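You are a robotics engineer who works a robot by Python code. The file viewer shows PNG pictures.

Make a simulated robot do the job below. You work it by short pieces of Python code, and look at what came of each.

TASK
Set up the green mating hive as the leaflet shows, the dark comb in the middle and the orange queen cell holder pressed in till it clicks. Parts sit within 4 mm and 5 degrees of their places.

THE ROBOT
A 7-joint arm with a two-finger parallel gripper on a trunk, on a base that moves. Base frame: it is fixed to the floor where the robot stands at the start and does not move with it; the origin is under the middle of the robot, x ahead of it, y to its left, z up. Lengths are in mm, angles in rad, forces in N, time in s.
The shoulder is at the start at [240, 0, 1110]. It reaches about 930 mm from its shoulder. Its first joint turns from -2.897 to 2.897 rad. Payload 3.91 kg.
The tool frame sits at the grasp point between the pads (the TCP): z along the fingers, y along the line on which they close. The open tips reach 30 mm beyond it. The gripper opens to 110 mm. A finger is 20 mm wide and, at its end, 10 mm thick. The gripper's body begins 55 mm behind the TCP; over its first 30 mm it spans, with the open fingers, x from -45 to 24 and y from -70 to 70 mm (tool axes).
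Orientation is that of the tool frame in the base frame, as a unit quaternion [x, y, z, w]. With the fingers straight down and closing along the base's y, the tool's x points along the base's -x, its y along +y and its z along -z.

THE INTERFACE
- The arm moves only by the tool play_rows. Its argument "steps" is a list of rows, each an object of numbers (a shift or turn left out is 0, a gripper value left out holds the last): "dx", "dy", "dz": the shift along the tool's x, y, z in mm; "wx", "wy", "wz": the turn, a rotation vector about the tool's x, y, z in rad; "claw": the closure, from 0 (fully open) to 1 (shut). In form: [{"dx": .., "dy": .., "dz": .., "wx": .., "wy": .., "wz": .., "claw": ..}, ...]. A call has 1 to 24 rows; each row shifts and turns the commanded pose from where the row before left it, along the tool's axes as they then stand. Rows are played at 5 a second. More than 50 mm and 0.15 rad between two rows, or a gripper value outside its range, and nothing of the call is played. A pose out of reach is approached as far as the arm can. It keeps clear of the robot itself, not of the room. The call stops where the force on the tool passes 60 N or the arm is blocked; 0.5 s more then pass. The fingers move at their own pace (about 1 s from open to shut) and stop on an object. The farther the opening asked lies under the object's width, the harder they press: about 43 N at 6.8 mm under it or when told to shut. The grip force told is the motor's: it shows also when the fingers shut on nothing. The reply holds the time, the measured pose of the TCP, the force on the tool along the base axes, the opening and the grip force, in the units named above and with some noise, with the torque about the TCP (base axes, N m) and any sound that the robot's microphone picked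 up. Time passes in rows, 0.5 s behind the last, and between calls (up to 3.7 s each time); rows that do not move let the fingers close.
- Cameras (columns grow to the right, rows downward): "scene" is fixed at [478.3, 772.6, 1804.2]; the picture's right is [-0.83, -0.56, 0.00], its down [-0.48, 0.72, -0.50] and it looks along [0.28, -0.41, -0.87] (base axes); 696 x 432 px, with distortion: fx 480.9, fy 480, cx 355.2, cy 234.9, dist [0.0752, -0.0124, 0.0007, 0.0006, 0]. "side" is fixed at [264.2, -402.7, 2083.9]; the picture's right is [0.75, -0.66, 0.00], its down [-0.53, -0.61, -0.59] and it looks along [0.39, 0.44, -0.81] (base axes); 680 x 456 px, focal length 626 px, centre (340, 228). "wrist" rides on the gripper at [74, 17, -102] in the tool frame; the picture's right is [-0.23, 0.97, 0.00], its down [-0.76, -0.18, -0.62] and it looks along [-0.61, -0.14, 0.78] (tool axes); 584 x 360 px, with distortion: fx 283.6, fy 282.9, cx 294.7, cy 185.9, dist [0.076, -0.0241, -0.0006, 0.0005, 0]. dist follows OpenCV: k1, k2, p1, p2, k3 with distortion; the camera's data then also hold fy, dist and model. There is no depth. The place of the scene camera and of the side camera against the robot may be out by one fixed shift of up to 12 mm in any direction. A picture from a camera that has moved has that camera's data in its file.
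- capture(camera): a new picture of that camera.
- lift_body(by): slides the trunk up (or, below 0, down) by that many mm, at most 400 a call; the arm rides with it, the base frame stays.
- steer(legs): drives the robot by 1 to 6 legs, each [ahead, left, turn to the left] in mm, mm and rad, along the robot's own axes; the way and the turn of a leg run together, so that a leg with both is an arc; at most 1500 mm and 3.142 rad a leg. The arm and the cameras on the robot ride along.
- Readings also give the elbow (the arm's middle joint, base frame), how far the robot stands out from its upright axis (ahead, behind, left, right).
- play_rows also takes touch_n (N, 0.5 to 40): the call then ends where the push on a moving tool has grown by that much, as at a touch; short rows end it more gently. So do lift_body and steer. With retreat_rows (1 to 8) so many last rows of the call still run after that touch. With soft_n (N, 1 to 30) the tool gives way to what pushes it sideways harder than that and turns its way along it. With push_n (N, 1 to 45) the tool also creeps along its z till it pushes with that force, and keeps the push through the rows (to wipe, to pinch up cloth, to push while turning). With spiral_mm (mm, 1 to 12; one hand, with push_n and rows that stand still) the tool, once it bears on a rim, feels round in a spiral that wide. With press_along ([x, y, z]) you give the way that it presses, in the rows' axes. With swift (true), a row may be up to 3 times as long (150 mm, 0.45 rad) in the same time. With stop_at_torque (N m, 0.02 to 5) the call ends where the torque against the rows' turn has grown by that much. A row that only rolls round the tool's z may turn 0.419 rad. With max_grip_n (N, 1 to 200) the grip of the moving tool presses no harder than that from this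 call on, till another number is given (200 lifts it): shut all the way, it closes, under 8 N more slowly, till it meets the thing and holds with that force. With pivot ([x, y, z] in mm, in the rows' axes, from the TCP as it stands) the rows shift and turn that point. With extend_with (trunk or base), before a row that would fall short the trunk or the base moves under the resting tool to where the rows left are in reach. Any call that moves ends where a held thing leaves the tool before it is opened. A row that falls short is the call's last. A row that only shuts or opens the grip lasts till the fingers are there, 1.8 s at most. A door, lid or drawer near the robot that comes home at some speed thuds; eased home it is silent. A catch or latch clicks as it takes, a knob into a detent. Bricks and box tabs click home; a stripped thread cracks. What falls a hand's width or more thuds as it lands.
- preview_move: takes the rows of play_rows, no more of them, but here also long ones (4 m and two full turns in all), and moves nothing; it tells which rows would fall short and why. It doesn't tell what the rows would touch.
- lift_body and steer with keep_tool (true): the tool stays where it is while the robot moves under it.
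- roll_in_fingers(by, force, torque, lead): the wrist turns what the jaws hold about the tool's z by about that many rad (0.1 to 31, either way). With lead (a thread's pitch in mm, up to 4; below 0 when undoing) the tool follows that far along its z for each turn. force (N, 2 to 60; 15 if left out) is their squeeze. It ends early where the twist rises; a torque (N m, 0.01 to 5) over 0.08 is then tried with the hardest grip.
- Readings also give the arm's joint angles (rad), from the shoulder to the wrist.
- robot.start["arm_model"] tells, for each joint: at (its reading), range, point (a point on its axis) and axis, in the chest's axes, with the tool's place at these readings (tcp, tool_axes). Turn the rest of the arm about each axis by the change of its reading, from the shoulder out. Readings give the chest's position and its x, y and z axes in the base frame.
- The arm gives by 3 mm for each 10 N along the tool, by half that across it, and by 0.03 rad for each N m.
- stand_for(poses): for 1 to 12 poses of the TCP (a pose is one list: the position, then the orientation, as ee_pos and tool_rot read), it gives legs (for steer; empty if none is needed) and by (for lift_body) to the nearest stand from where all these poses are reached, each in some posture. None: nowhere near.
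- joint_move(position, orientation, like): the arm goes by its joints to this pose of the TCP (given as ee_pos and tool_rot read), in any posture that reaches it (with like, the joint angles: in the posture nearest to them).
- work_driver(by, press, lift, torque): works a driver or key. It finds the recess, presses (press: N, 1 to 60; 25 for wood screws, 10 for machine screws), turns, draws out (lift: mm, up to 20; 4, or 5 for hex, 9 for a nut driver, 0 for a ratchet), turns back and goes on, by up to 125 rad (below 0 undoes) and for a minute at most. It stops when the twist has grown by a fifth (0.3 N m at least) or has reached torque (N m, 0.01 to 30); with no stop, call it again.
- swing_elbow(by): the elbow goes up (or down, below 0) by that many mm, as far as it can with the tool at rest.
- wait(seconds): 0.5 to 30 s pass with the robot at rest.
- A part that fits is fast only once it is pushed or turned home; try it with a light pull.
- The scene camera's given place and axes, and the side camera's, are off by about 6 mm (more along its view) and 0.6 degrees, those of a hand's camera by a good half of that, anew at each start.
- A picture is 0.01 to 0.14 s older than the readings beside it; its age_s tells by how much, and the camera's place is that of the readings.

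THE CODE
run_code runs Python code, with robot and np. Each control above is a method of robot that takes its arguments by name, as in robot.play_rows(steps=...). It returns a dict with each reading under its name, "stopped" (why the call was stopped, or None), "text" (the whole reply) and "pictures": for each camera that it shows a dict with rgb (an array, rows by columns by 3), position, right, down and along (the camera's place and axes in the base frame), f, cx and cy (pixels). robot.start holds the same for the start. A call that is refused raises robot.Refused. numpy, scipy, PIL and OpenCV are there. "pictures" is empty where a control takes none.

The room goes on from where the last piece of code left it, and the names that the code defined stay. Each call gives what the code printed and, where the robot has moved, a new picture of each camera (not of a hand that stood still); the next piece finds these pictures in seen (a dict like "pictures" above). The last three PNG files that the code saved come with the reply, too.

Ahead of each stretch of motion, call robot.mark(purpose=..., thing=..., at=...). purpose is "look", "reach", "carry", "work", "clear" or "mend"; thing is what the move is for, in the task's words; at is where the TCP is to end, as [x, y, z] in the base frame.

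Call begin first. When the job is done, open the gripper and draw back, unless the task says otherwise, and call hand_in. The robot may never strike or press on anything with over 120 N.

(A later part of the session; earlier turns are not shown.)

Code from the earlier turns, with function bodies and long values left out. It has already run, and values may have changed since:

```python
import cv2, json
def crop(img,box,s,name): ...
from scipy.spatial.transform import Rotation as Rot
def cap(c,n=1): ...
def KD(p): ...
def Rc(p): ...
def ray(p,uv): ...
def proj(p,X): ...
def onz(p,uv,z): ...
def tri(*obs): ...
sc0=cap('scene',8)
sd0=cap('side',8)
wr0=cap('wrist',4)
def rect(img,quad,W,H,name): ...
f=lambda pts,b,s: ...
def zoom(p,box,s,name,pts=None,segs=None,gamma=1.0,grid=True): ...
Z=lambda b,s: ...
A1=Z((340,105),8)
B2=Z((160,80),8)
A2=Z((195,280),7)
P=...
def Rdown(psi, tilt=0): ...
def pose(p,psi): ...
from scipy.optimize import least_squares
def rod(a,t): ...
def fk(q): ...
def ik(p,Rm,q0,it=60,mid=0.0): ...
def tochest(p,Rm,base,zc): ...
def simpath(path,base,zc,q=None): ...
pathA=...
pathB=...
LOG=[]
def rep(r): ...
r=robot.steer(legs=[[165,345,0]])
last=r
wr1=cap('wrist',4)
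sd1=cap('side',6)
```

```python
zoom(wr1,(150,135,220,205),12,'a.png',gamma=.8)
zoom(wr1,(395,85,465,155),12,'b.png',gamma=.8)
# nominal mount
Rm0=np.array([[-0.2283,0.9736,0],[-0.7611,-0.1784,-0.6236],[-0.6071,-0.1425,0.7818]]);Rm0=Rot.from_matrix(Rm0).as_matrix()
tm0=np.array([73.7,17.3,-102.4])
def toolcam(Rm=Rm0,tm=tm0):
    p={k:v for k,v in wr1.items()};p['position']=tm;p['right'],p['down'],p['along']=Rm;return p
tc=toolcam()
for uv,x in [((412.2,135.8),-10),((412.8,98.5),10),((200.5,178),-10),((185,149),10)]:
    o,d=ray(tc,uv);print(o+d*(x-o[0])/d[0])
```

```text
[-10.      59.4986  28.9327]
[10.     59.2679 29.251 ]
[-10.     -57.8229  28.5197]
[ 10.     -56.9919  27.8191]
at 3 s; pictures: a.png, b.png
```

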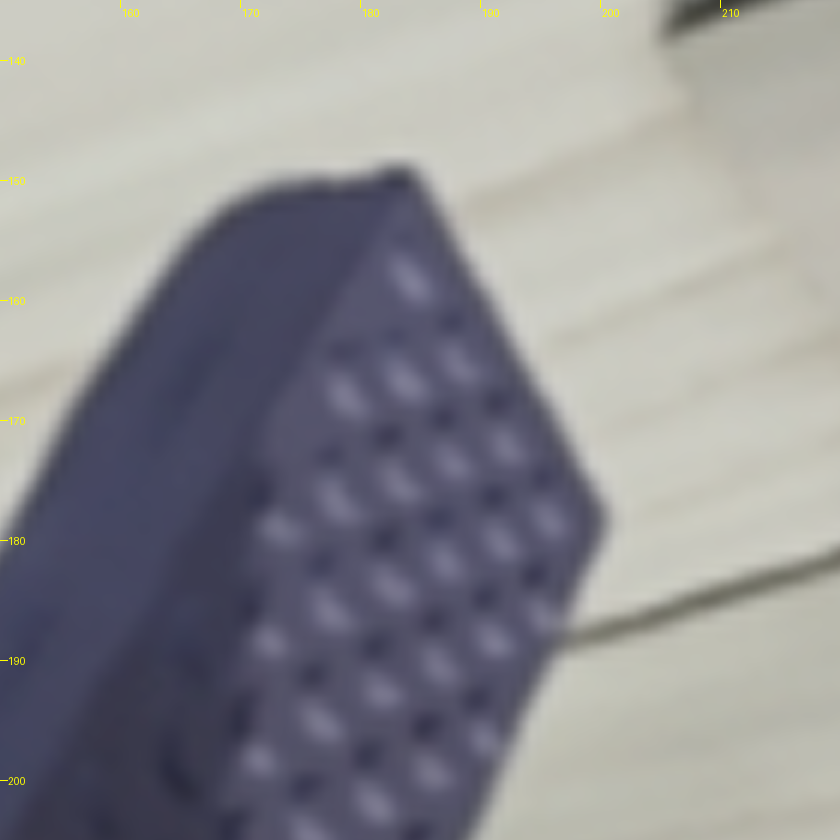

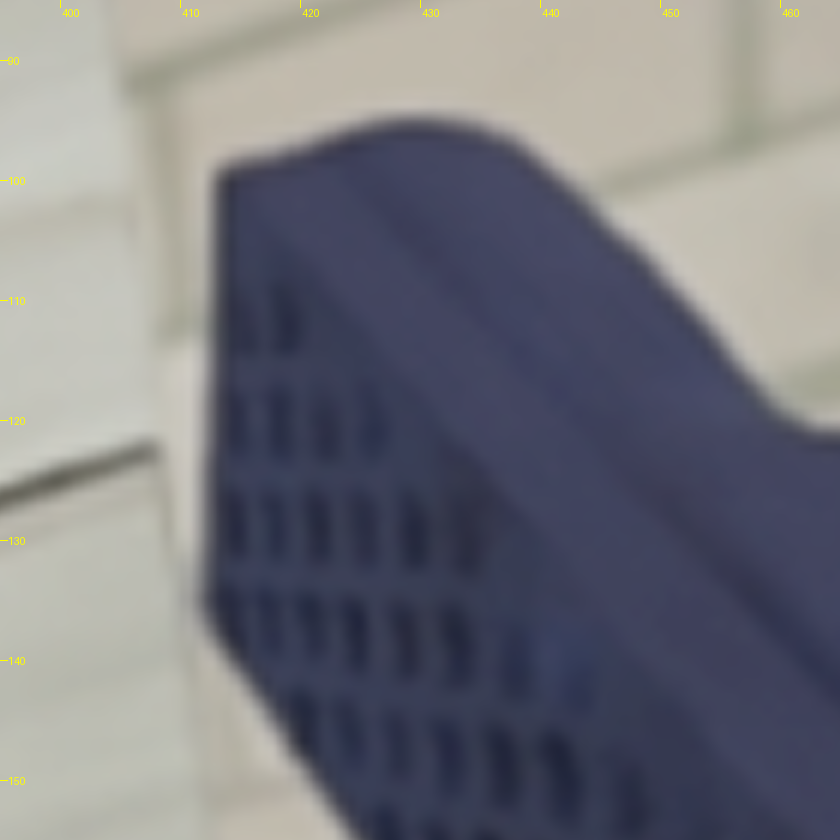

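```python
from scipy.sparse import lil_matrix
IM={'sc':sc0,'sd':sd0,'w0':wr0,'w1':wr1}
OBS={}
def add(im,d):
    for k,uv in d.items(): OBS[(im,k)]=uv
for k,(a,b) in P.items(): OBS[('sc',k)]=a;OBS[('sd',k)]=b
W1=Z((195,75),7);W1b=Z((0,150),8);B4=Z((275,205),8);W0=Z((170,170),8);W0b=Z((380,80),6)
add('w1',{'orange':W1(344,852),'screw':W1(387,888),'screw2':W1(1054,137),'blue_f':W1(596,1090),'blue_n':W1(428,796),
 'c1_fr':W1(757,1063),'c1_fl':W1(824,1042),'c1_nr':W1(571,697),'c1_nl':W1(648,673),'c2_fr':W1(952,1012),'c2_fl':W1(1028,993),'c2_nr':W1(797,629),'c2_nl':W1(877,605),
 'c3_fr':W1(1168,956),'c3_fl':W1(1238,934),'c3_nl':W1(1120,538),'red_l':W1(583,503),'red_r':W1(385,564),'plate_nr':W1(74,443),
 'hive_near_left':W1b(494,487),'hive_far_right':W1b(218,1114),'hive_near_left_bot':W1b(816,135),'tri_top':W1b(22,552),'tri_l':W1b(236,405),'board_l':W1b(585,135),'board_r':W1b(362,218),'nblk1':W1b(327,581),'nblk2':W1b(196,629)})
add('sd',{'screw2':B2(17,749),'hive_near_left':B4(83,411),'hive_near_left_bot':B4(112,647),'tri_top':B4(569,856),'tri_l':B4(498,881),'tri_r':B4(632,978),'board_l':B4(174,771),'board_r':B4(352,906),'nblk1':B4(281,516)})
add('sc',{'red_r':A2(932,457),'plate_nr':A2(1157,312),'hive_near_left':A1(573,886),'hive_near_left_bot':A1(536,1114),'board_l':A1(660,1012),'board_r':A1(745,841),'nblk1':A1(620,715),'nblk2':A1(671,611)})
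add('w0',{'screw2':W0b(1037,337),'plate_nr':W0b(98,561),'screw':W0b(192,884),'hive_near_left':W0(972,573),'hive_near_left_bot':W0(973,226),'hive_near_right_bot':W0(218,448),'tri_top':W0(354,604),'tri_l':W0(463,457),'tri_r':W0(312,503),'board_l':W0(790,222),'board_r':W0(561,293)})
del OBS[('sc','hive_near_right_bot')]
FING=[(110.1,{(-10,1):(411.8,136.0),(10,1):(413.0,98.8),(-10,-1):(201.0,178.2),(10,-1):(184.2,148.0)})]
def pert(p,d):
    q=dict(p);R=Rot.from_rotvec(d[3:]).as_matrix()@Rc(p)   # d[3:] in camera axes
    q['position']=np.array(p['position'])+Rc(p).T@d[:3];q['right'],q['down'],q['along']=R;return q
CAL={'sc':np.zeros(6),'sd':np.zeros(6),'w':np.zeros(6)}
def fproj(p,X):
    Xc=(np.atleast_2d(X)-p['position'])@Rc(p).T;x=Xc[:,0]/Xc[:,2];y=Xc[:,1]/Xc[:,2]
    k1,k2,p1,p2,k3=p.get('dist',np.zeros(5));r2=x*x+y*y;g=1+k1*r2+k2*r2*r2
    xd=x*g+2*p1*x*y+p2*(r2+2*x*x);yd=y*g+p1*(r2+2*y*y)+2*p2*x*y
    return np.c_[p['f']*xd+p['cx'],p.get('fy',p['f'])*yd+p['cy']]
EXTRA=lambda X:[]
def BA(show=True):
    global CAL,PX,FP,WN
    names=sorted({k for (i,k) in OBS if sum((j,k) in OBS for j in IM)>=2})
    ws=[i for i in IM if i[0]=='w']
    X0=np.array([tri(*[(IM[i],OBS[(i,k)]) for i in IM if (i,k) in OBS])[0] for k in names])
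    idx={i:[n for n,k in enumerate(names) if (i,k) in OBS] for i in IM};uv={i:np.array([OBS[(i,names[n])] for n in idx[i]]) for i in IM}
    sg=np.r_[[5,5,8,.007,.007,.007]*2,[2.5,2.5,2.5,.004,.004,.004],[3,2,.7,.5],[.6,.6,.6,.001,.001,.001]*len(ws)]
    nc=len(sg)
    def un(x):
        c=x[:nc]*sg;cams={'sc':pert(sc0,c[:6]),'sd':pert(sd0,c[6:12])}
        for j,w in enumerate(ws):cams[w]=pert(IM[w],c[12:18]+c[22+6*j:28+6*j])
        return c,cams,x[nc:].reshape(-1,3)
    def res(x,det=False):
        c,cams,X=un(x);out=[x[:nc]];D={}
        for i in IM:
            if len(idx[i]):
                e=fproj(cams[i],X[idx[i]])+(0 if i[0]=='w' else 0)-uv[i];D[i]=e;out.append(e.ravel()/(.35 if i[0]!='w' else .5))
        t=pert(tc,c[12:18])
        for g,d in FING:
            Xf=np.array([[np.sign(a)*(10+c[20]),s*(g/2+c[18]),30+c[19]] for a,s in d])
            e=fproj(t,Xf)-np.array(list(d.values()));out.append(e.ravel()/.5);D['f%d'%g]=e
        out.append(np.array(EXTRA(dict(zip(names,X))),float))
        return D if det else np.concatenate(out)
    s=least_squares(res,np.r_[np.zeros(nc),X0.ravel()],loss='soft_l1',f_scale=2.5,x_scale='jac')
    c,cams,X=un(s.x);CAL={'sc':c[:6],'sd':c[6:12],'w':c[12:18]};FP=c[18:22];PX=dict(zip(names,X));WN={w:c[22+6*j:28+6*j] for j,w in enumerate(ws)}
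    if show:
        np.set_printoptions(precision=4);print(CAL,FP);np.set_printoptions(precision=1)
        for w in ws:print(w,WN[w]*[1,1,1,1e3,1e3,1e3])
        for i,e in res(s.x,True).items():
            bad=[(names[idx[i][n]],e[n].round(1).tolist()) for n in range(len(e)) if i in idx and np.linalg.norm(e[n])>1.0]
            print(i,'rms %.2f'%np.sqrt((e**2).mean()),bad)
    return cams
CAMS=BA()
for k in PX:print(k,PX[k],end='; ')
```

```text
{'sc': array([ 2.7691, -0.1035,  1.4267, -0.0005, -0.0025,  0.0018]), 'sd': array([ 1.1228, -3.115 , -7.9039,  0.0016, -0.0039,  0.0027]), 'w': array([-1.1692, -0.3734,  1.6628, -0.0011, -0.0023, -0.0009])} [ 3.057  -0.3678  0.0596  0.    ]
w0 [ 0.1 -0.2  0.  -0.3 -0.3  0.1]
w1 [-0.1  0.1  0.   0.2  0.2 -0.1]
sc rms 0.16 []
sd rms 0.15 []
w0 rms 0.29 []
w1 rms 0.28 [('c3_nl', [0.4, -1.3])]
f110 rms 0.15 []
blk1 [819.8 203.1 927.4]; blk2 [825.  164.8 927.6]; blue_f [823.4 576.4 923.1]; blue_n [717.  563.  922.9]; board_l [665.6 196.2 811.9]; board_r [675.3 128.1 812.6]; c1_fl [826.9 637.3 915.8]; c1_fr [828.6 618.1 917.2]; c1_nl [698.9 621.2 915.5]; c1_nr [701.3 602.3 916.3]; c2_fl [820.7 691.9 916.1]; c2_fr [823.2 672.  915.7]; c2_nl [692.4 675.6 916.3]; c2_nr [695.  656.6 916. ]; c3_fl [812.9 746.1 915. ]; c3_fr [814.9 727.9 916. ]; c3_nl [684.7 729.8 916.7]; ch_f [1109.8   77.4  823.9]; ch_n [1040.6   70.4  825.5]; cov_fr [1213.9   24.7  809.6]; cov_hole [1149.6   83.6  811.5]; cov_nl [967.7 127.3 809.8]; cov_nr [985.   -4.1 809.5]; feed_fl [993.3 739.7 905.6]; feed_fr [1009.6  681.7  907.5]; feed_nl [891.4 710.7 906.1]; feed_nr [912.1 650.7 905. ]; groove1 [824.1 117.5 924.5]; groove2 [826.1 106.6 924.2]; hive_far_left [821.1 264.6 934. ]; hive_far_right [856.   25.6 934.6]; hive_near_left [681.2 244.8 932.2]; hive_near_left_bot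 [680.1 243.9 806.9]; hive_near_right [716.4   5.  931.8]; hive_near_right_bot [716.7   3.5 806.3]; leaf_bl [968.3 605.  805.7]; leaf_br [998.6 186.4 807.2]; leaf_tl [1116.4  616.3 1072. ]; leaf_tr [1146.7  196.3 1070.4]; nblk1 [701.3 185.1 926.4]; nblk2 [707.6 146.6 925.6]; orange [777.5 512.7 862.2]; plate_nr [662.  470.6 810.4]; red_l [670.2 611.6 884.7]; red_r [675.8 562.8 883.7]; rh_fl [ 992.3 -140.7  857.6]; rh_fr [ 993.4 -160.5  858.1]; rh_nl [ 874.2 -153.1  857.4]; rh_nr [ 875.7 -171.2  859.5]; roof_fl [1058.   -60.   837.8]; roof_fr [1075.8 -225.3  837.1]; roof_nl [791.8 -89.9 838.3]; roof_nr [ 811.  -254.4  837.2]; screw [831.3 501.7 813.4]; screw2 [637.7 734.7 816. ]; tri_l [701.9  94.2 844. ]; tri_r [709.1  46.8 844.9]; tri_top [705.9  70.2 886.9];
at 3 s; pictures: none, as the robot has not moved
```

```python
def claw(g): return float(np.clip(1-g/110.,0,1))
def cur(r=None):
    r=r or last
    return np.array(r['ee_pos'],float),Rot.from_quat(r['tool_rot'])
def camtool(p):
    R=Rc(p).T@Rm0; return np.array(p['position'])-R@tm0,Rot.from_matrix(R)
def psi_of(R): 
    y=R.apply([0,1,0]);return np.degrees(np.arctan2(-y[0],y[1]))
def mkpath(p0,ps0,wps,rad=40):
    # wps: list of (pos,psi[,rad]); returns dense array of x,y,z,psi with rounded corners
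    K=4.0
    V=[np.r_[p0,ps0*K]]+[np.r_[w[0],w[1]*K] for w in wps];out=[V[0]]
    for i in range(1,len(V)-1):
        a,b,c=V[i-1],V[i],V[i+1];rr=wps[i-1][2] if len(wps[i-1])>2 else rad
        la,lc=np.linalg.norm(b-a),np.linalg.norm(c-b)
        s=b+(a-b)*min(rr/la,.5 if i>1 else .95);e=b+(c-b)*min(rr/lc,.5 if i<len(V)-2 else .95)
        for t in np.linspace(0,1,15):out.append((1-t)**2*s+2*t*(1-t)*b+t*t*e)
    out.append(V[-1]);return np.array(out),K
def rows_for(wps,v=36,gap=None,gap_at=0.0,start=None,rad=40,nmin=2,ease=True):
    p0,R0=start or CMD
    ps0=psi_of(R0);ps0+=360*round((PSI-ps0)/360)
    D,K=mkpath(p0,ps0,wps,rad)
    ds=np.diff(D,axis=0);L=np.maximum(np.linalg.norm(ds[:,:3],axis=1),np.abs(ds[:,3])/K*(v/7.6));s=np.r_[0,np.cumsum(L)]
    n=nmin
    while True:
        w=np.minimum(1,np.minimum(np.arange(n)+.8,n-np.arange(n)-.3)/2.5) if ease else np.ones(n)
        st=w/w.sum()*s[-1]
        if st.max()<=v:break
        n+=1
    Q=np.array([np.interp(np.cumsum(st),s,D[:,j]) for j in range(4)]).T
    rows=[];p,R=p0,R0;Rres=Rdown(ps0).inv()*R0
    for i,q in enumerate(Q):
        Rn=Rdown(q[3]/K)*Rot.from_rotvec(Rres.as_rotvec()*(1-(i+1)/n));d=R.inv().apply(q[:3]-p);wv=(R.inv()*Rn).as_rotvec()
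        row=dict(zip(('dx','dy','dz','wx','wy','wz'),[round(float(x),5) for x in np.r_[d,wv]]))
        if gap is not None and i>=gap_at*n:row['claw']=claw(gap)
        rows.append(row);p,R=q[:3],Rn
    return rows,(p,R),Q[-1,3]/K
def go(wps,kw={},hold=0,**k):
    global CMD,PSI,last
    rows,end,ps=rows_for(wps,**k)
    rows+=[{'dx':0.0}]*hold
    for i in range(0,len(rows),24):
        r=robot.play_rows(steps=rows[i:i+24],**kw);last=r;LOG.append(r)
        if r['stopped']:break
    CMD=end;PSI=ps
    p,R=cur(r);pc,Rcm=camtool(r['pictures']['wrist']) if 'wrist' in r['pictures'] else (p,R)
    print(len(rows),'rows; stopped:',r['stopped'],'| aim',end[0].round(1),round(ps,1),'| ee',p,'cam',pc.round(1),'rot err',np.round((Rcm*end[1].inv()).as_rotvec()*1e3,1),'mrad')
    print('  F',r['ft_force'],'T',r['torque'],'gap',r['finger_gap'],r['finger_force'],'q',r['joint angles'],'t',r['clock'])
    for l in r['text'].split('\n'):
        if not l.startswith(('clock','ee_pos','tool_rot','ft_force','torque','finger_','joint a','elbow','trunk tr','robot x','stands','chest')):print('  >',l)
    if r['stopped']: CMD=(pc,Rcm);PSI=psi_of(Rcm)+360*round((PSI-psi_of(Rcm))/360)
    return r
def prev(wps,**k):
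    rows,end,ps=rows_for(wps,**k);print(len(rows),robot.preview_move(steps=rows[:24])['text'])
print(camtool(wr0)[0],camtool(wr1)[0])
CMD=((camtool(wr1)[0]+np.array(last['ee_pos']))/2,camtool(wr1)[1]);PSI=0
prev([((655,586,960),6.5)],gap=70)
robot.mark(purpose='reach',thing='red entrance slide',at=[666,586,896])
go([((640,595,1030),6.5,80),((655,586,950),6.5)],gap=70)
wr2=cap('wrist',4)
zoom(wr2,(100,0,500,270),3.5,'a.png',gamma=.8)
```

```text
[ 352.8  328.2 1183.5] [ 517.5  675.5 1184.1]
10 every row is in reach
11 rows; stopped: None | aim [655. 586. 950.] 6.5 | ee [654.7 585.9 950.2] cam [654.7 585.9 950.2] rot err [2.  0.1 0.7] mrad
  F [0.2, 0.3, 0.9] T [0.04, -0.03, 0.01] gap 70.0 0.2 q [0.407, 1.669, -1.473, 2.328, -1.435, 1.571, -1.333] t 6.0
  > joints allow a turn about the tool's z of: [4.363, -1.571]
at 6 s; pictures: scene, wrist, side, a.png
```

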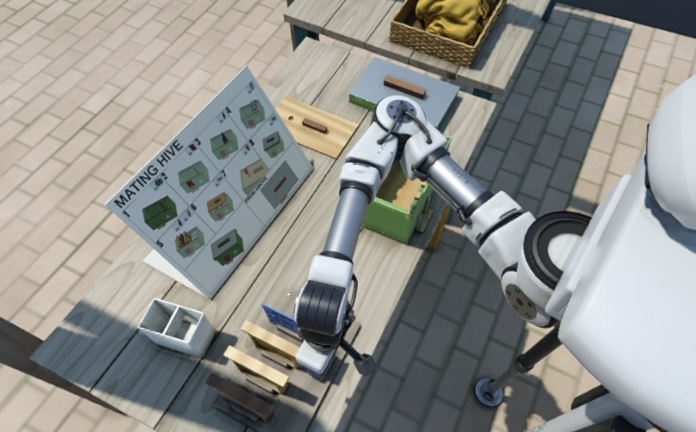

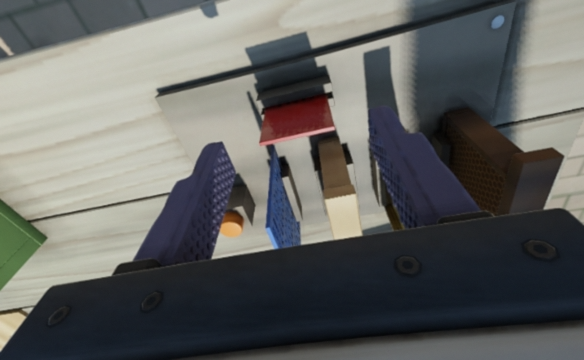

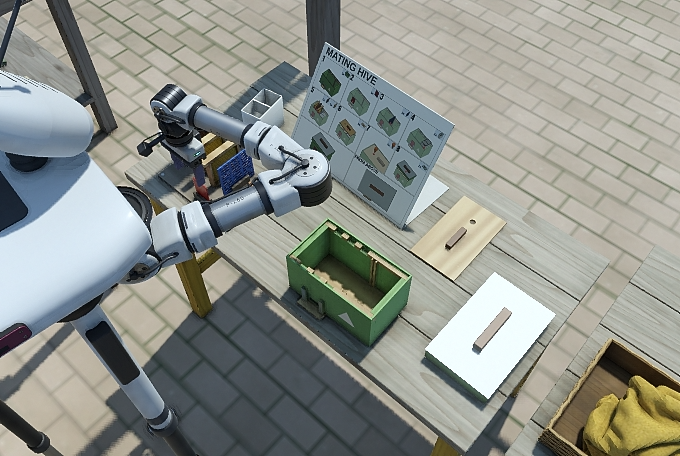

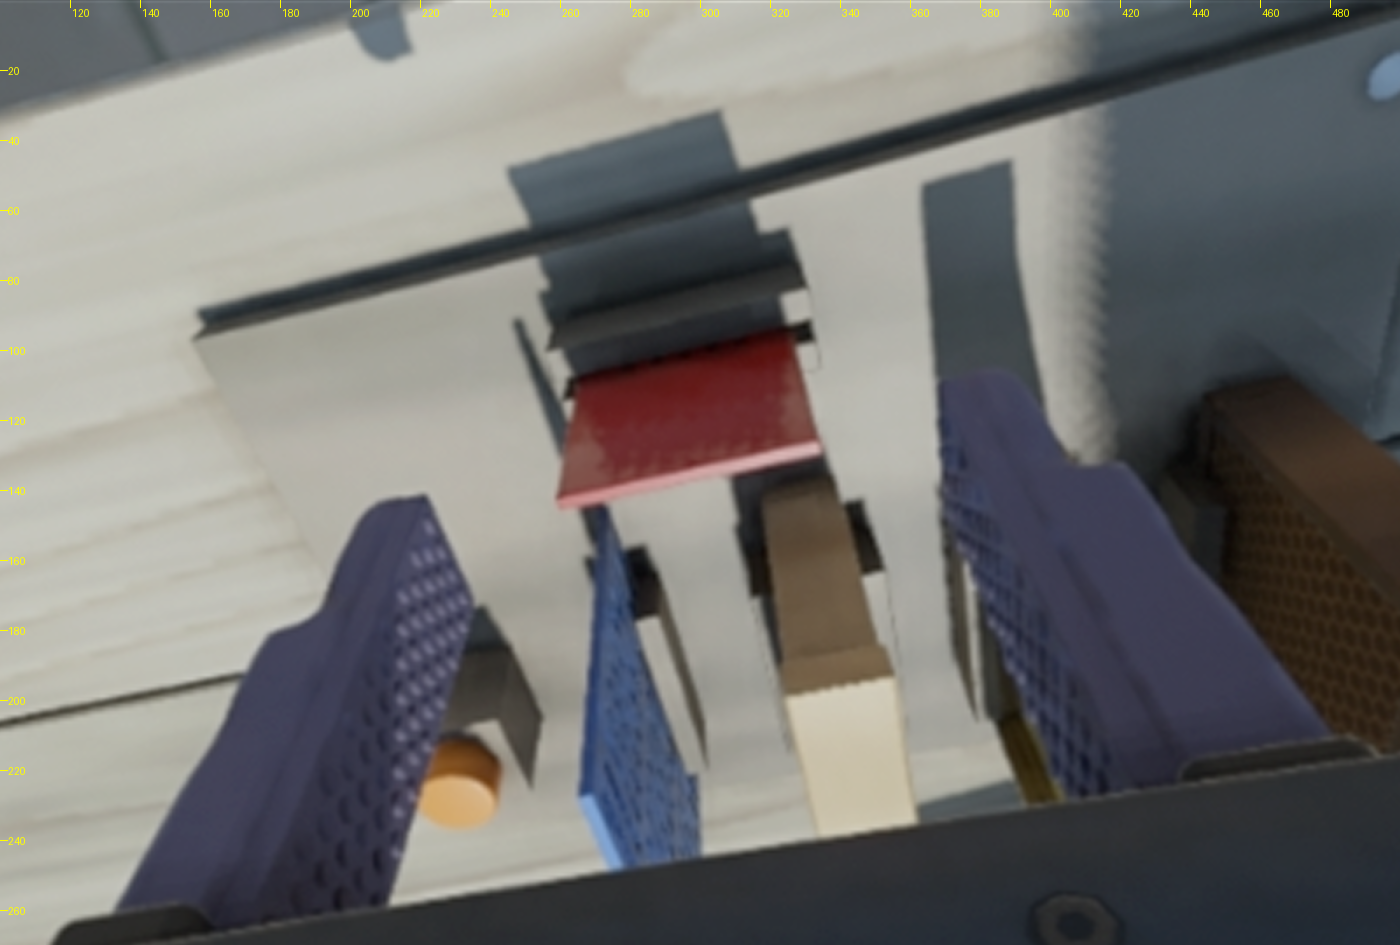

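```python
zoom(wr2,(205,80,385,250),7,'a.png',gamma=.8)
zoom(wr2,(420,0,584,220),5,'b.png',gamma=.6)
zoom(wr2,(0,60,200,270),5,'c.png',gamma=.8)
```

```text
at 6 s; pictures: a.png, b.png, c.png
```

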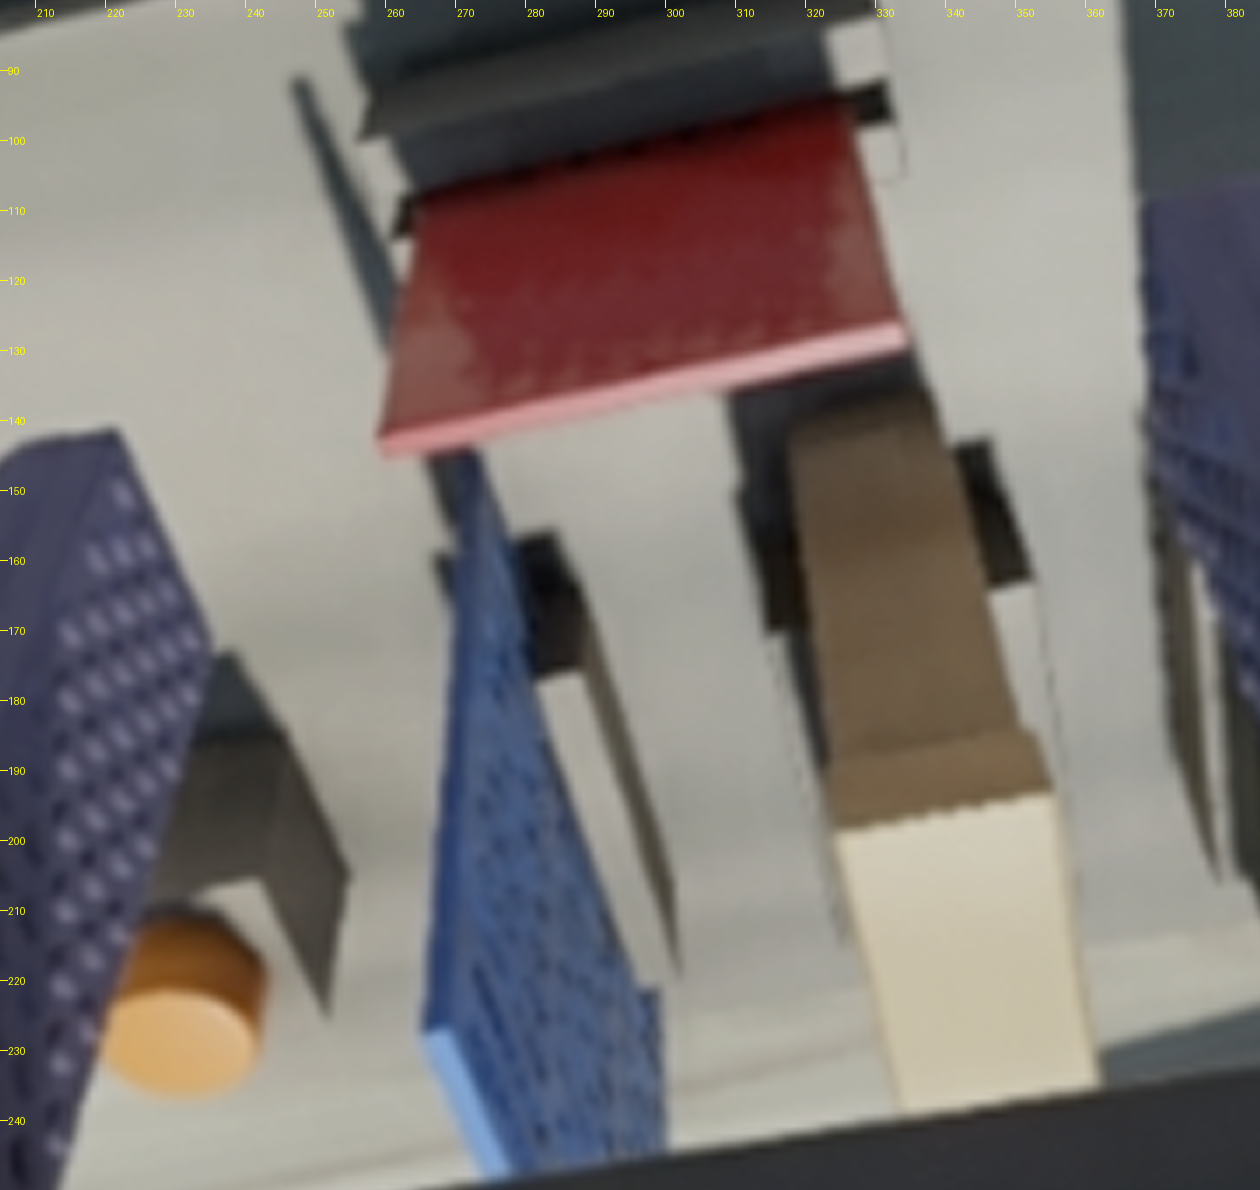

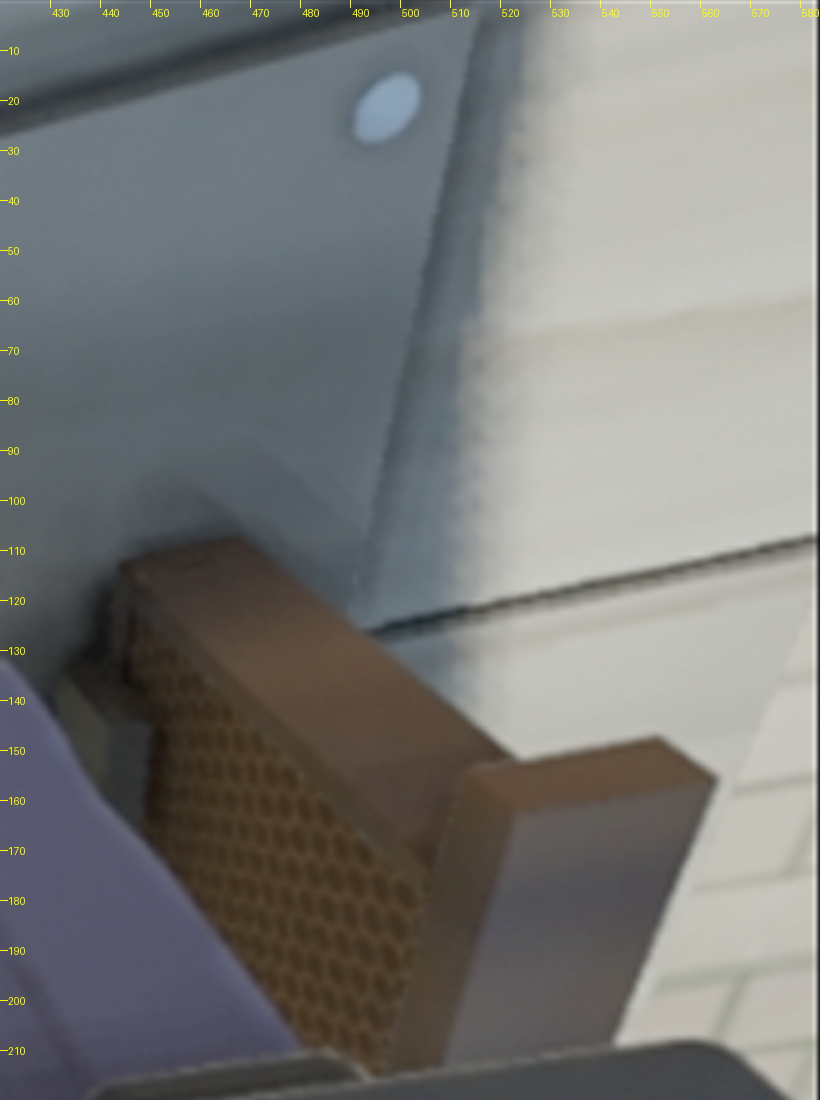

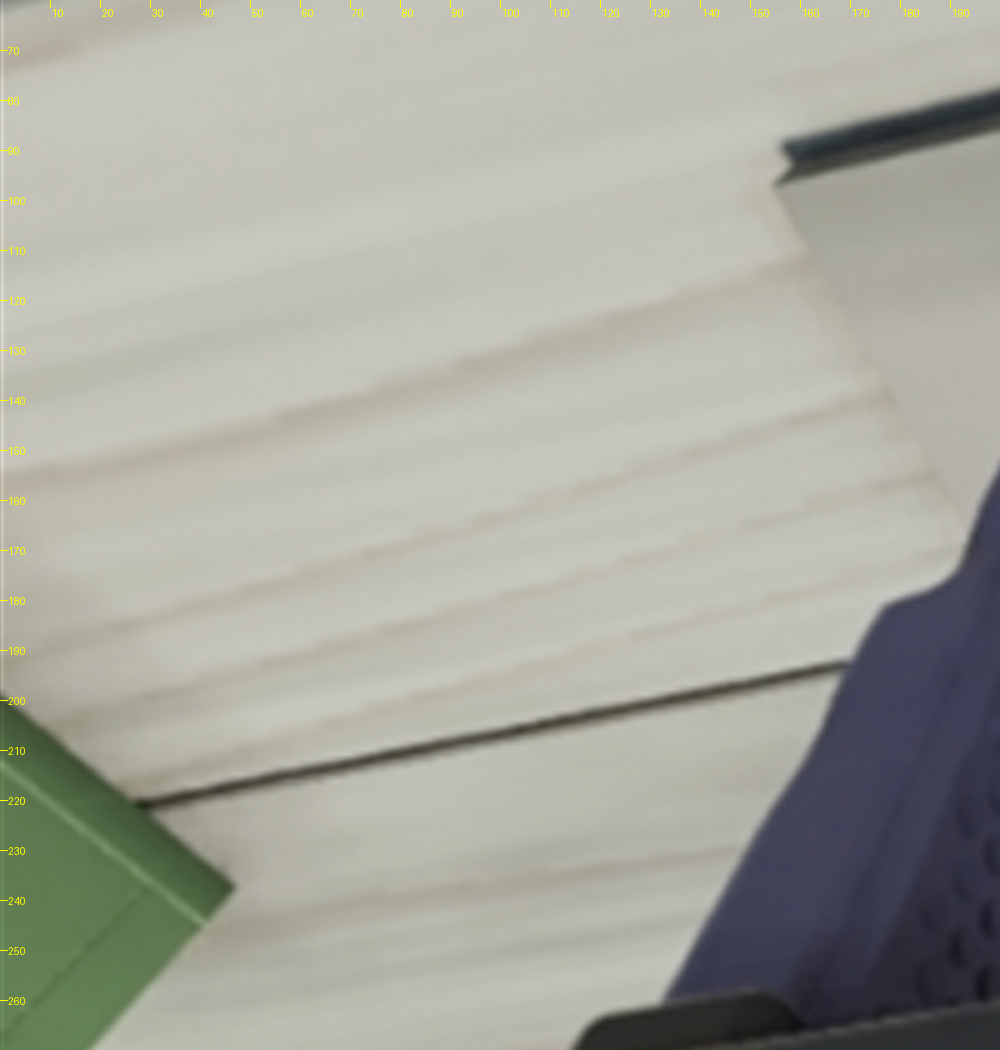

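```python
IM['w2']=wr2;a=Z((205,80),7);b=Z((420,0),5);c=Z((0,60),5)
add('w2',{'red_l':a(905,333),'red_r':a(379,449),'blue_n':a(436,1031),'c1_nr':a(833,832),'c1_nl':a(1055,792),'orange':a(179,1044),'screw2':b(387,108),'c3_nl':b(719,781),'c3_nr':b(516,815),'plate_nr':c(773,186),'hive_far_left_bot':c(237,887)})
add('w1',{'c3_nr':W1(1039,560)});add('sc',{'hive_far_left_bot':A1(99,940),'c3_nr':A2(541,882)});add('w0',{'hive_far_left_bot':W0(1142,532)})
FING.append((70.0,{(10,-1):a(118,427),(-10,-1):a(215,647),(10,1):a(1141,200)}))
CAMS=BA()
for k in ['red_l','red_r','blue_n','blue_f','c1_nr','c1_nl','c3_nl','c3_nr','orange','plate_nr','hive_near_left','hive_far_left','hive_far_right','hive_near_right','hive_far_left_bot','hive_near_left_bot','board_l','board_r']:print(k,PX[k])
zt=(PX['red_l'][2]+PX['red_r'][2])/2
for uv in [(376,437),(382,460),(902,320),(909,345)]:print(onz(CAMS['w2'],a(*uv),zt))
```

```text
{'sc': array([ 2.3154, -0.7807,  5.1892,  0.0013, -0.0032,  0.0019]), 'sd': array([ 2.451 , -2.8729, -3.0096,  0.002 , -0.0022,  0.0012]), 'w': array([-1.3483,  0.0096,  3.9151, -0.0026, -0.0028, -0.0019])} [ 1.7651 -1.5341 -0.0777 -0.    ]
w0 [ 0.4 -0.2 -0.1 -0.4 -0.9 -0. ]
w1 [-0.3 -0.1 -0.2  0.   0.7  0.1]
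w2 [-0.1  0.3  0.4  0.3  0.   0. ]
sc rms 0.21 []
sd rms 0.16 []
w0 rms 0.27 []
w1 rms 0.25 [('c3_nl', [0.4, -1.0])]
w2 rms 0.21 []
f110 rms 0.26 []
f70 rms 0.40 []
red_l [669.4 612.1 883.9]
red_r [675.6 562.4 883.3]
blue_n [716.6 563.1 921.2]
blue_f [822.6 576.2 922.3]
c1_nr [700.9 601.6 915.8]
c1_nl [698.5 621.  915.8]
c3_nl [684.3 729.1 917.4]
c3_nr [687.3 711.2 916.2]
orange [776.8 512.9 861.1]
plate_nr [661.4 470.4 811.7]
hive_near_left [680.8 245.6 931.1]
hive_far_left [820.3 265.3 932.7]
hive_far_right [855.1  27.  933. ]
hive_near_right [715.9   6.5 930.3]
hive_far_left_bot [820.5 266.  803.2]
hive_near_left_bot [679.5 244.8 806.2]
board_l [665.1 197.3 811.1]
board_r [674.8 129.4 811.7]
[674.2 562.3 883.6]
[676.7 562.3 883.6]
[667.9 612.2 883.6]
[670.5 612.8 883.6]
at 6 s; pictures: none, as the robot has not moved
```

```python
print(tri((CAMS['w0'],W0(592,445)),(CAMS['w1'],W1b(305,388)),(CAMS['sc'],A1(708,741))))
print(tri((CAMS['w0'],W0(770,397)),(CAMS['w1'],W1b(483,320)),(CAMS['sc'],A1(636,888))))
def uv_(psi): 
    a=np.radians(psi);return np.array([np.cos(a),np.sin(a),0]),np.array([-np.sin(a),np.cos(a),0])
u,v=uv_(7.1);EZ=np.array([0,0,1.])
g=np.array([672.4,587.3,894])-8*u
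robot.mark(purpose='reach',thing='red entrance slide',at=g.round(1).tolist())
go([(g+[0,0,28],7.1,15),(g,7.1)],v=20,gap=60)
wr3=cap('wrist',4)
zoom(wr3,(200,70,400,240),6,'a.png',gamma=.8)
```

```text
(array([690.6, 137.7, 859.4]), [1.8, 0.7, 1.1])
(array([682.6, 191.2, 859.4]), [0.6, 0.8, 1.3])
5 rows; stopped: None | aim [664.5 586.3 894. ] 7.1 | ee [662.4 586.7 893. ] cam [662.4 586.7 893. ] rot err [ 4.   0.2 -1.8] mrad
  F [-0.4, 0.4, 0.5] T [-0.01, 0.0, -0.03] gap 60.2 0.1 q [0.41, 1.607, -1.621, 2.318, -1.58, 1.504, -1.36] t 7.5
  > joints allow a turn about the tool's z of: [4.363, -1.571]
at 7 s; pictures: scene, wrist, side, a.png
```

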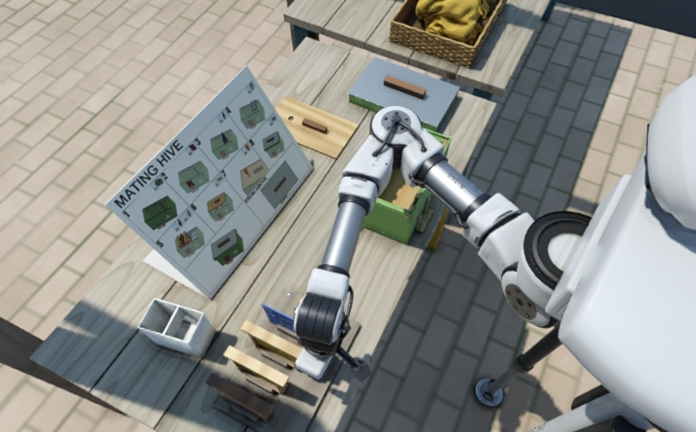

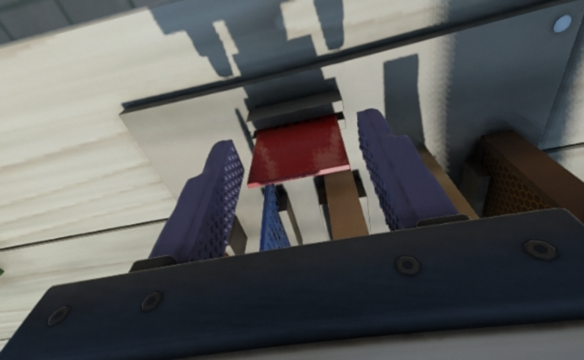

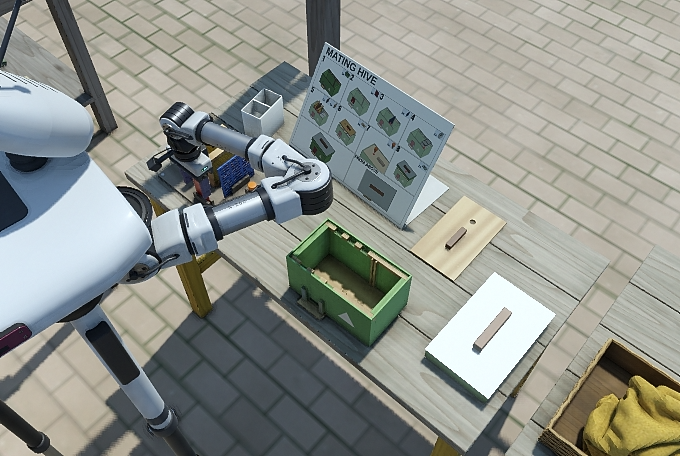

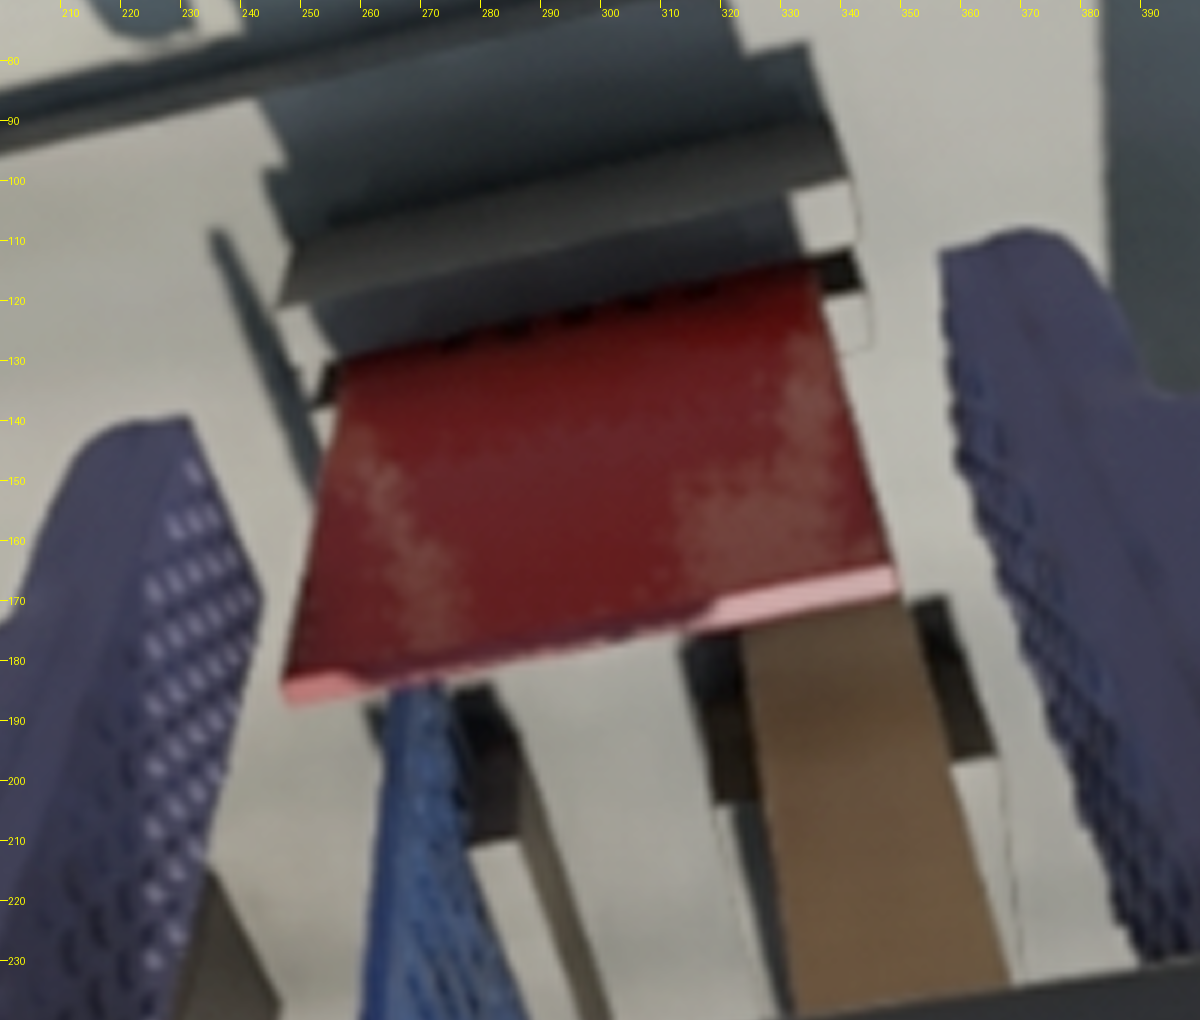

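```python
print(camtool(wr3)[0],(camtool(wr3)[1]*CMD[1].inv()).as_rotvec()*1e3, camtool(wr2)[0])
IM['w3']=wr3;a=Z((200,70),6)
add('w3',{'red_l':a(896,577),'red_r':a(282,695)})
m=wr3['rgb'][10:40,548:580].astype(float).mean(2);w=np.clip(m-(m.max()+np.median(m))/2,0,None)>0;yy,xx=np.nonzero(w);print(xx.mean()+548,yy.mean()+10)
add('w3',{'screw2':(xx.mean()+548,yy.mean()+10)})
FING.append((60.2,{(10,-1):a(189,415),(-10,-1):a(265,601),(10,1):a(939,251)}))
CAMS=BA()
def intool(X,p,w=None):
    t,R=camtool(p);return R.inv().apply(np.array(X)-t)
print(PX['red_l'],PX['red_r'],intool([PX['red_l'],PX['red_r']],wr3))
TC=pert(tc,CAL['w'])
zoom(TC|{'rgb':wr3['rgb']},(200,70,400,240),6,'a.png',gamma=.8,segs=[((x,s*(30.1+FP[0]),30+FP[1]),(x,s*(30.1+FP[0]),-30)) for x in(-10,10) for s in (-1,1)])
```

```text
[663.7 586.5 893.6] [ 2.3  1.2 -0.2] [655.1 588.9 950.7]
562.0432432432433 23.464864864864865
{'sc': array([ 1.2746, -0.5719,  5.8312,  0.0008, -0.0044,  0.0017]), 'sd': array([ 1.7627, -3.4113, -3.507 ,  0.0032, -0.0034,  0.0008]), 'w': array([-1.0599,  0.0725,  5.0761, -0.0035, -0.0012, -0.0016])} [ 1.2465 -1.8666 -0.215  -0.    ]
w0 [ 0.2 -0.3 -0.2 -0.4 -0.6  0.1]
w1 [-0.4 -0.1 -0.2 -0.   0.6  0.1]
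w2 [-0.6 -0.1  0.8  0.2  0.5  0.2]
w3 [ 0.8  0.5 -0.4  0.  -0.6 -0.3]
sc rms 0.22 [('plate_nr', [0.0, -1.0]), ('red_l', [-0.1, 1.0])]
sd rms 0.16 []
w0 rms 0.27 []
w1 rms 0.25 [('c3_nl', [0.3, -1.0])]
w2 rms 0.21 []
w3 rms 0.19 []
f110 rms 0.29 []
f70 rms 0.41 []
f60 rms 0.35 []
[669.9 611.6 882.1] [675.6 561.7 882.8] [[ -9.2  24.1  11.5]
 [ -8.7 -26.1  10.8]]
at 7 s; pictures: a.png
```

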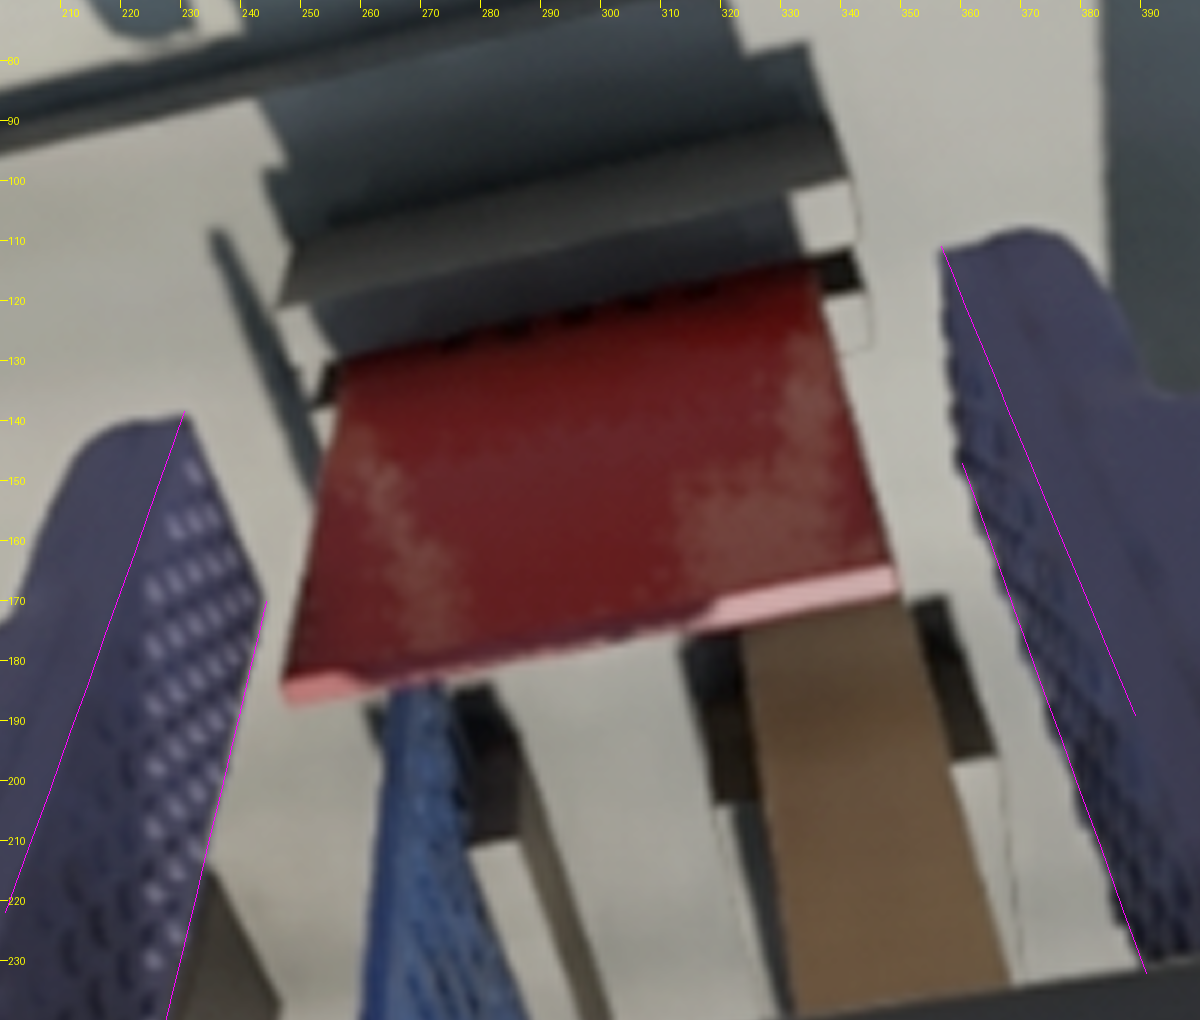

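```python
for r,w in ((LOG[-2],wr2),(LOG[-1],wr3)):
    p=r['pictures']['wrist']
    g1=cv2.cvtColor(p['rgb'][40:130,110:340],cv2.COLOR_RGB2GRAY).astype(np.float32);g2=cv2.cvtColor(w['rgb'][40:130,110:340],cv2.COLOR_RGB2GRAY).astype(np.float32)
    M=np.eye(2,3,dtype=np.float32);cc,M=cv2.findTransformECC(g1,g2,M,cv2.MOTION_TRANSLATION)
    X=PX['plate_nr'];print('seen shift',M[:,2].round(2),'from poses',(fproj(w,X)-fproj(p,X)).round(2),p['age_s'],r['chest position'],r['chest axes'])
```

```text
Traceback (most recent call last):
  File "code19", line 3, in <module>
    p=r['pictures']['wrist']
      ~~~~~~~~~~~~~^^^^^^^^^
KeyError: 'wrist'
at 7 s; pictures: none, as the robot has not moved
```

```python
print([list(r['pictures']) for r in LOG])
print(LOG[-1]['text'])
p=seen['wrist'];print(camtool(p)[0])
for i in range(3):
    r=robot.wait(seconds=.5);w=cap('wrist');print(r['clock'],r['ee_pos'],camtool(w)[0],r['chest position'],r['ft_force'])
    g1=cv2.cvtColor(wr3['rgb'][40:130,110:340],cv2.COLOR_RGB2GRAY).astype(np.float32);g2=cv2.cvtColor(w['rgb'][40:130,110:340],cv2.COLOR_RGB2GRAY).astype(np.float32)
    M=np.eye(2,3,dtype=np.float32);cc,M=cv2.findTransformECC(g1,g2,M,cv2.MOTION_TRANSLATION);X=PX['plate_nr'];print(list(M[:,2]),list((fproj(w,X)-fproj(wr3,X))[0]))
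last=r
```

```text
[[], []]
clock: 7.5
ee_pos: [662.4, 586.7, 893.0]
tool_rot: [-0.061, 0.998, 0.002, 0.0]
ft_force: [-0.4, 0.4, 0.5]
torque: [-0.01, 0.0, -0.03]
finger_gap: 60.2
finger_force: 0.1
joint angles: [0.41, 1.607, -1.621, 2.318, -1.58, 1.504, -1.36]
elbow: [747.5, 233.3, 1122.9]
joints allow a turn about the tool's z of: [4.363, -1.571]
trunk travel left (down, up): [-625.0, 57.0]
robot x, y, heading: [163.5, 347.6, -0.003]
stands out: [644.0, 340.0, 340.0, 340.0]
chest position: [304.5, 346.9, 1109.3]
chest axes: [[1.0, -0.0015, 0.0], [0.0015, 1.0, 0.0], [0.0, 0.0, 1.0]]
[663.7 586.5 893.6]
8.0 [662.5, 586.7, 893.1] [663.9 586.5 893.7] [304.6, 346.9, 1109.3] [0.1, -0.1, 0.5]
[np.float32(-0.19364), np.float32(-0.13370374)] [np.float64(-0.07018828350496165), np.float64(-0.21984093688965345)]
8.5 [662.5, 586.7, 893.1] [663.9 586.5 893.7] [304.6, 346.9, 1109.3] [-0.4, -0.6, -0.3]
[np.float32(-0.17358282), np.float32(-0.192968)] [np.float64(-0.02431463117778776), np.float64(-0.2165129232681835)]
9.0 [662.5, 586.7, 893.1] [663.9 586.5 893.7] [304.6, 346.9, 1109.3] [-0.6, -0.3, -0.1]
[np.float32(-0.17164107), np.float32(-0.207425)] [np.float64(-0.03540279902611587), np.float64(-0.21668556142613227)]
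at 9 s; pictures: scene, wrist, side
```

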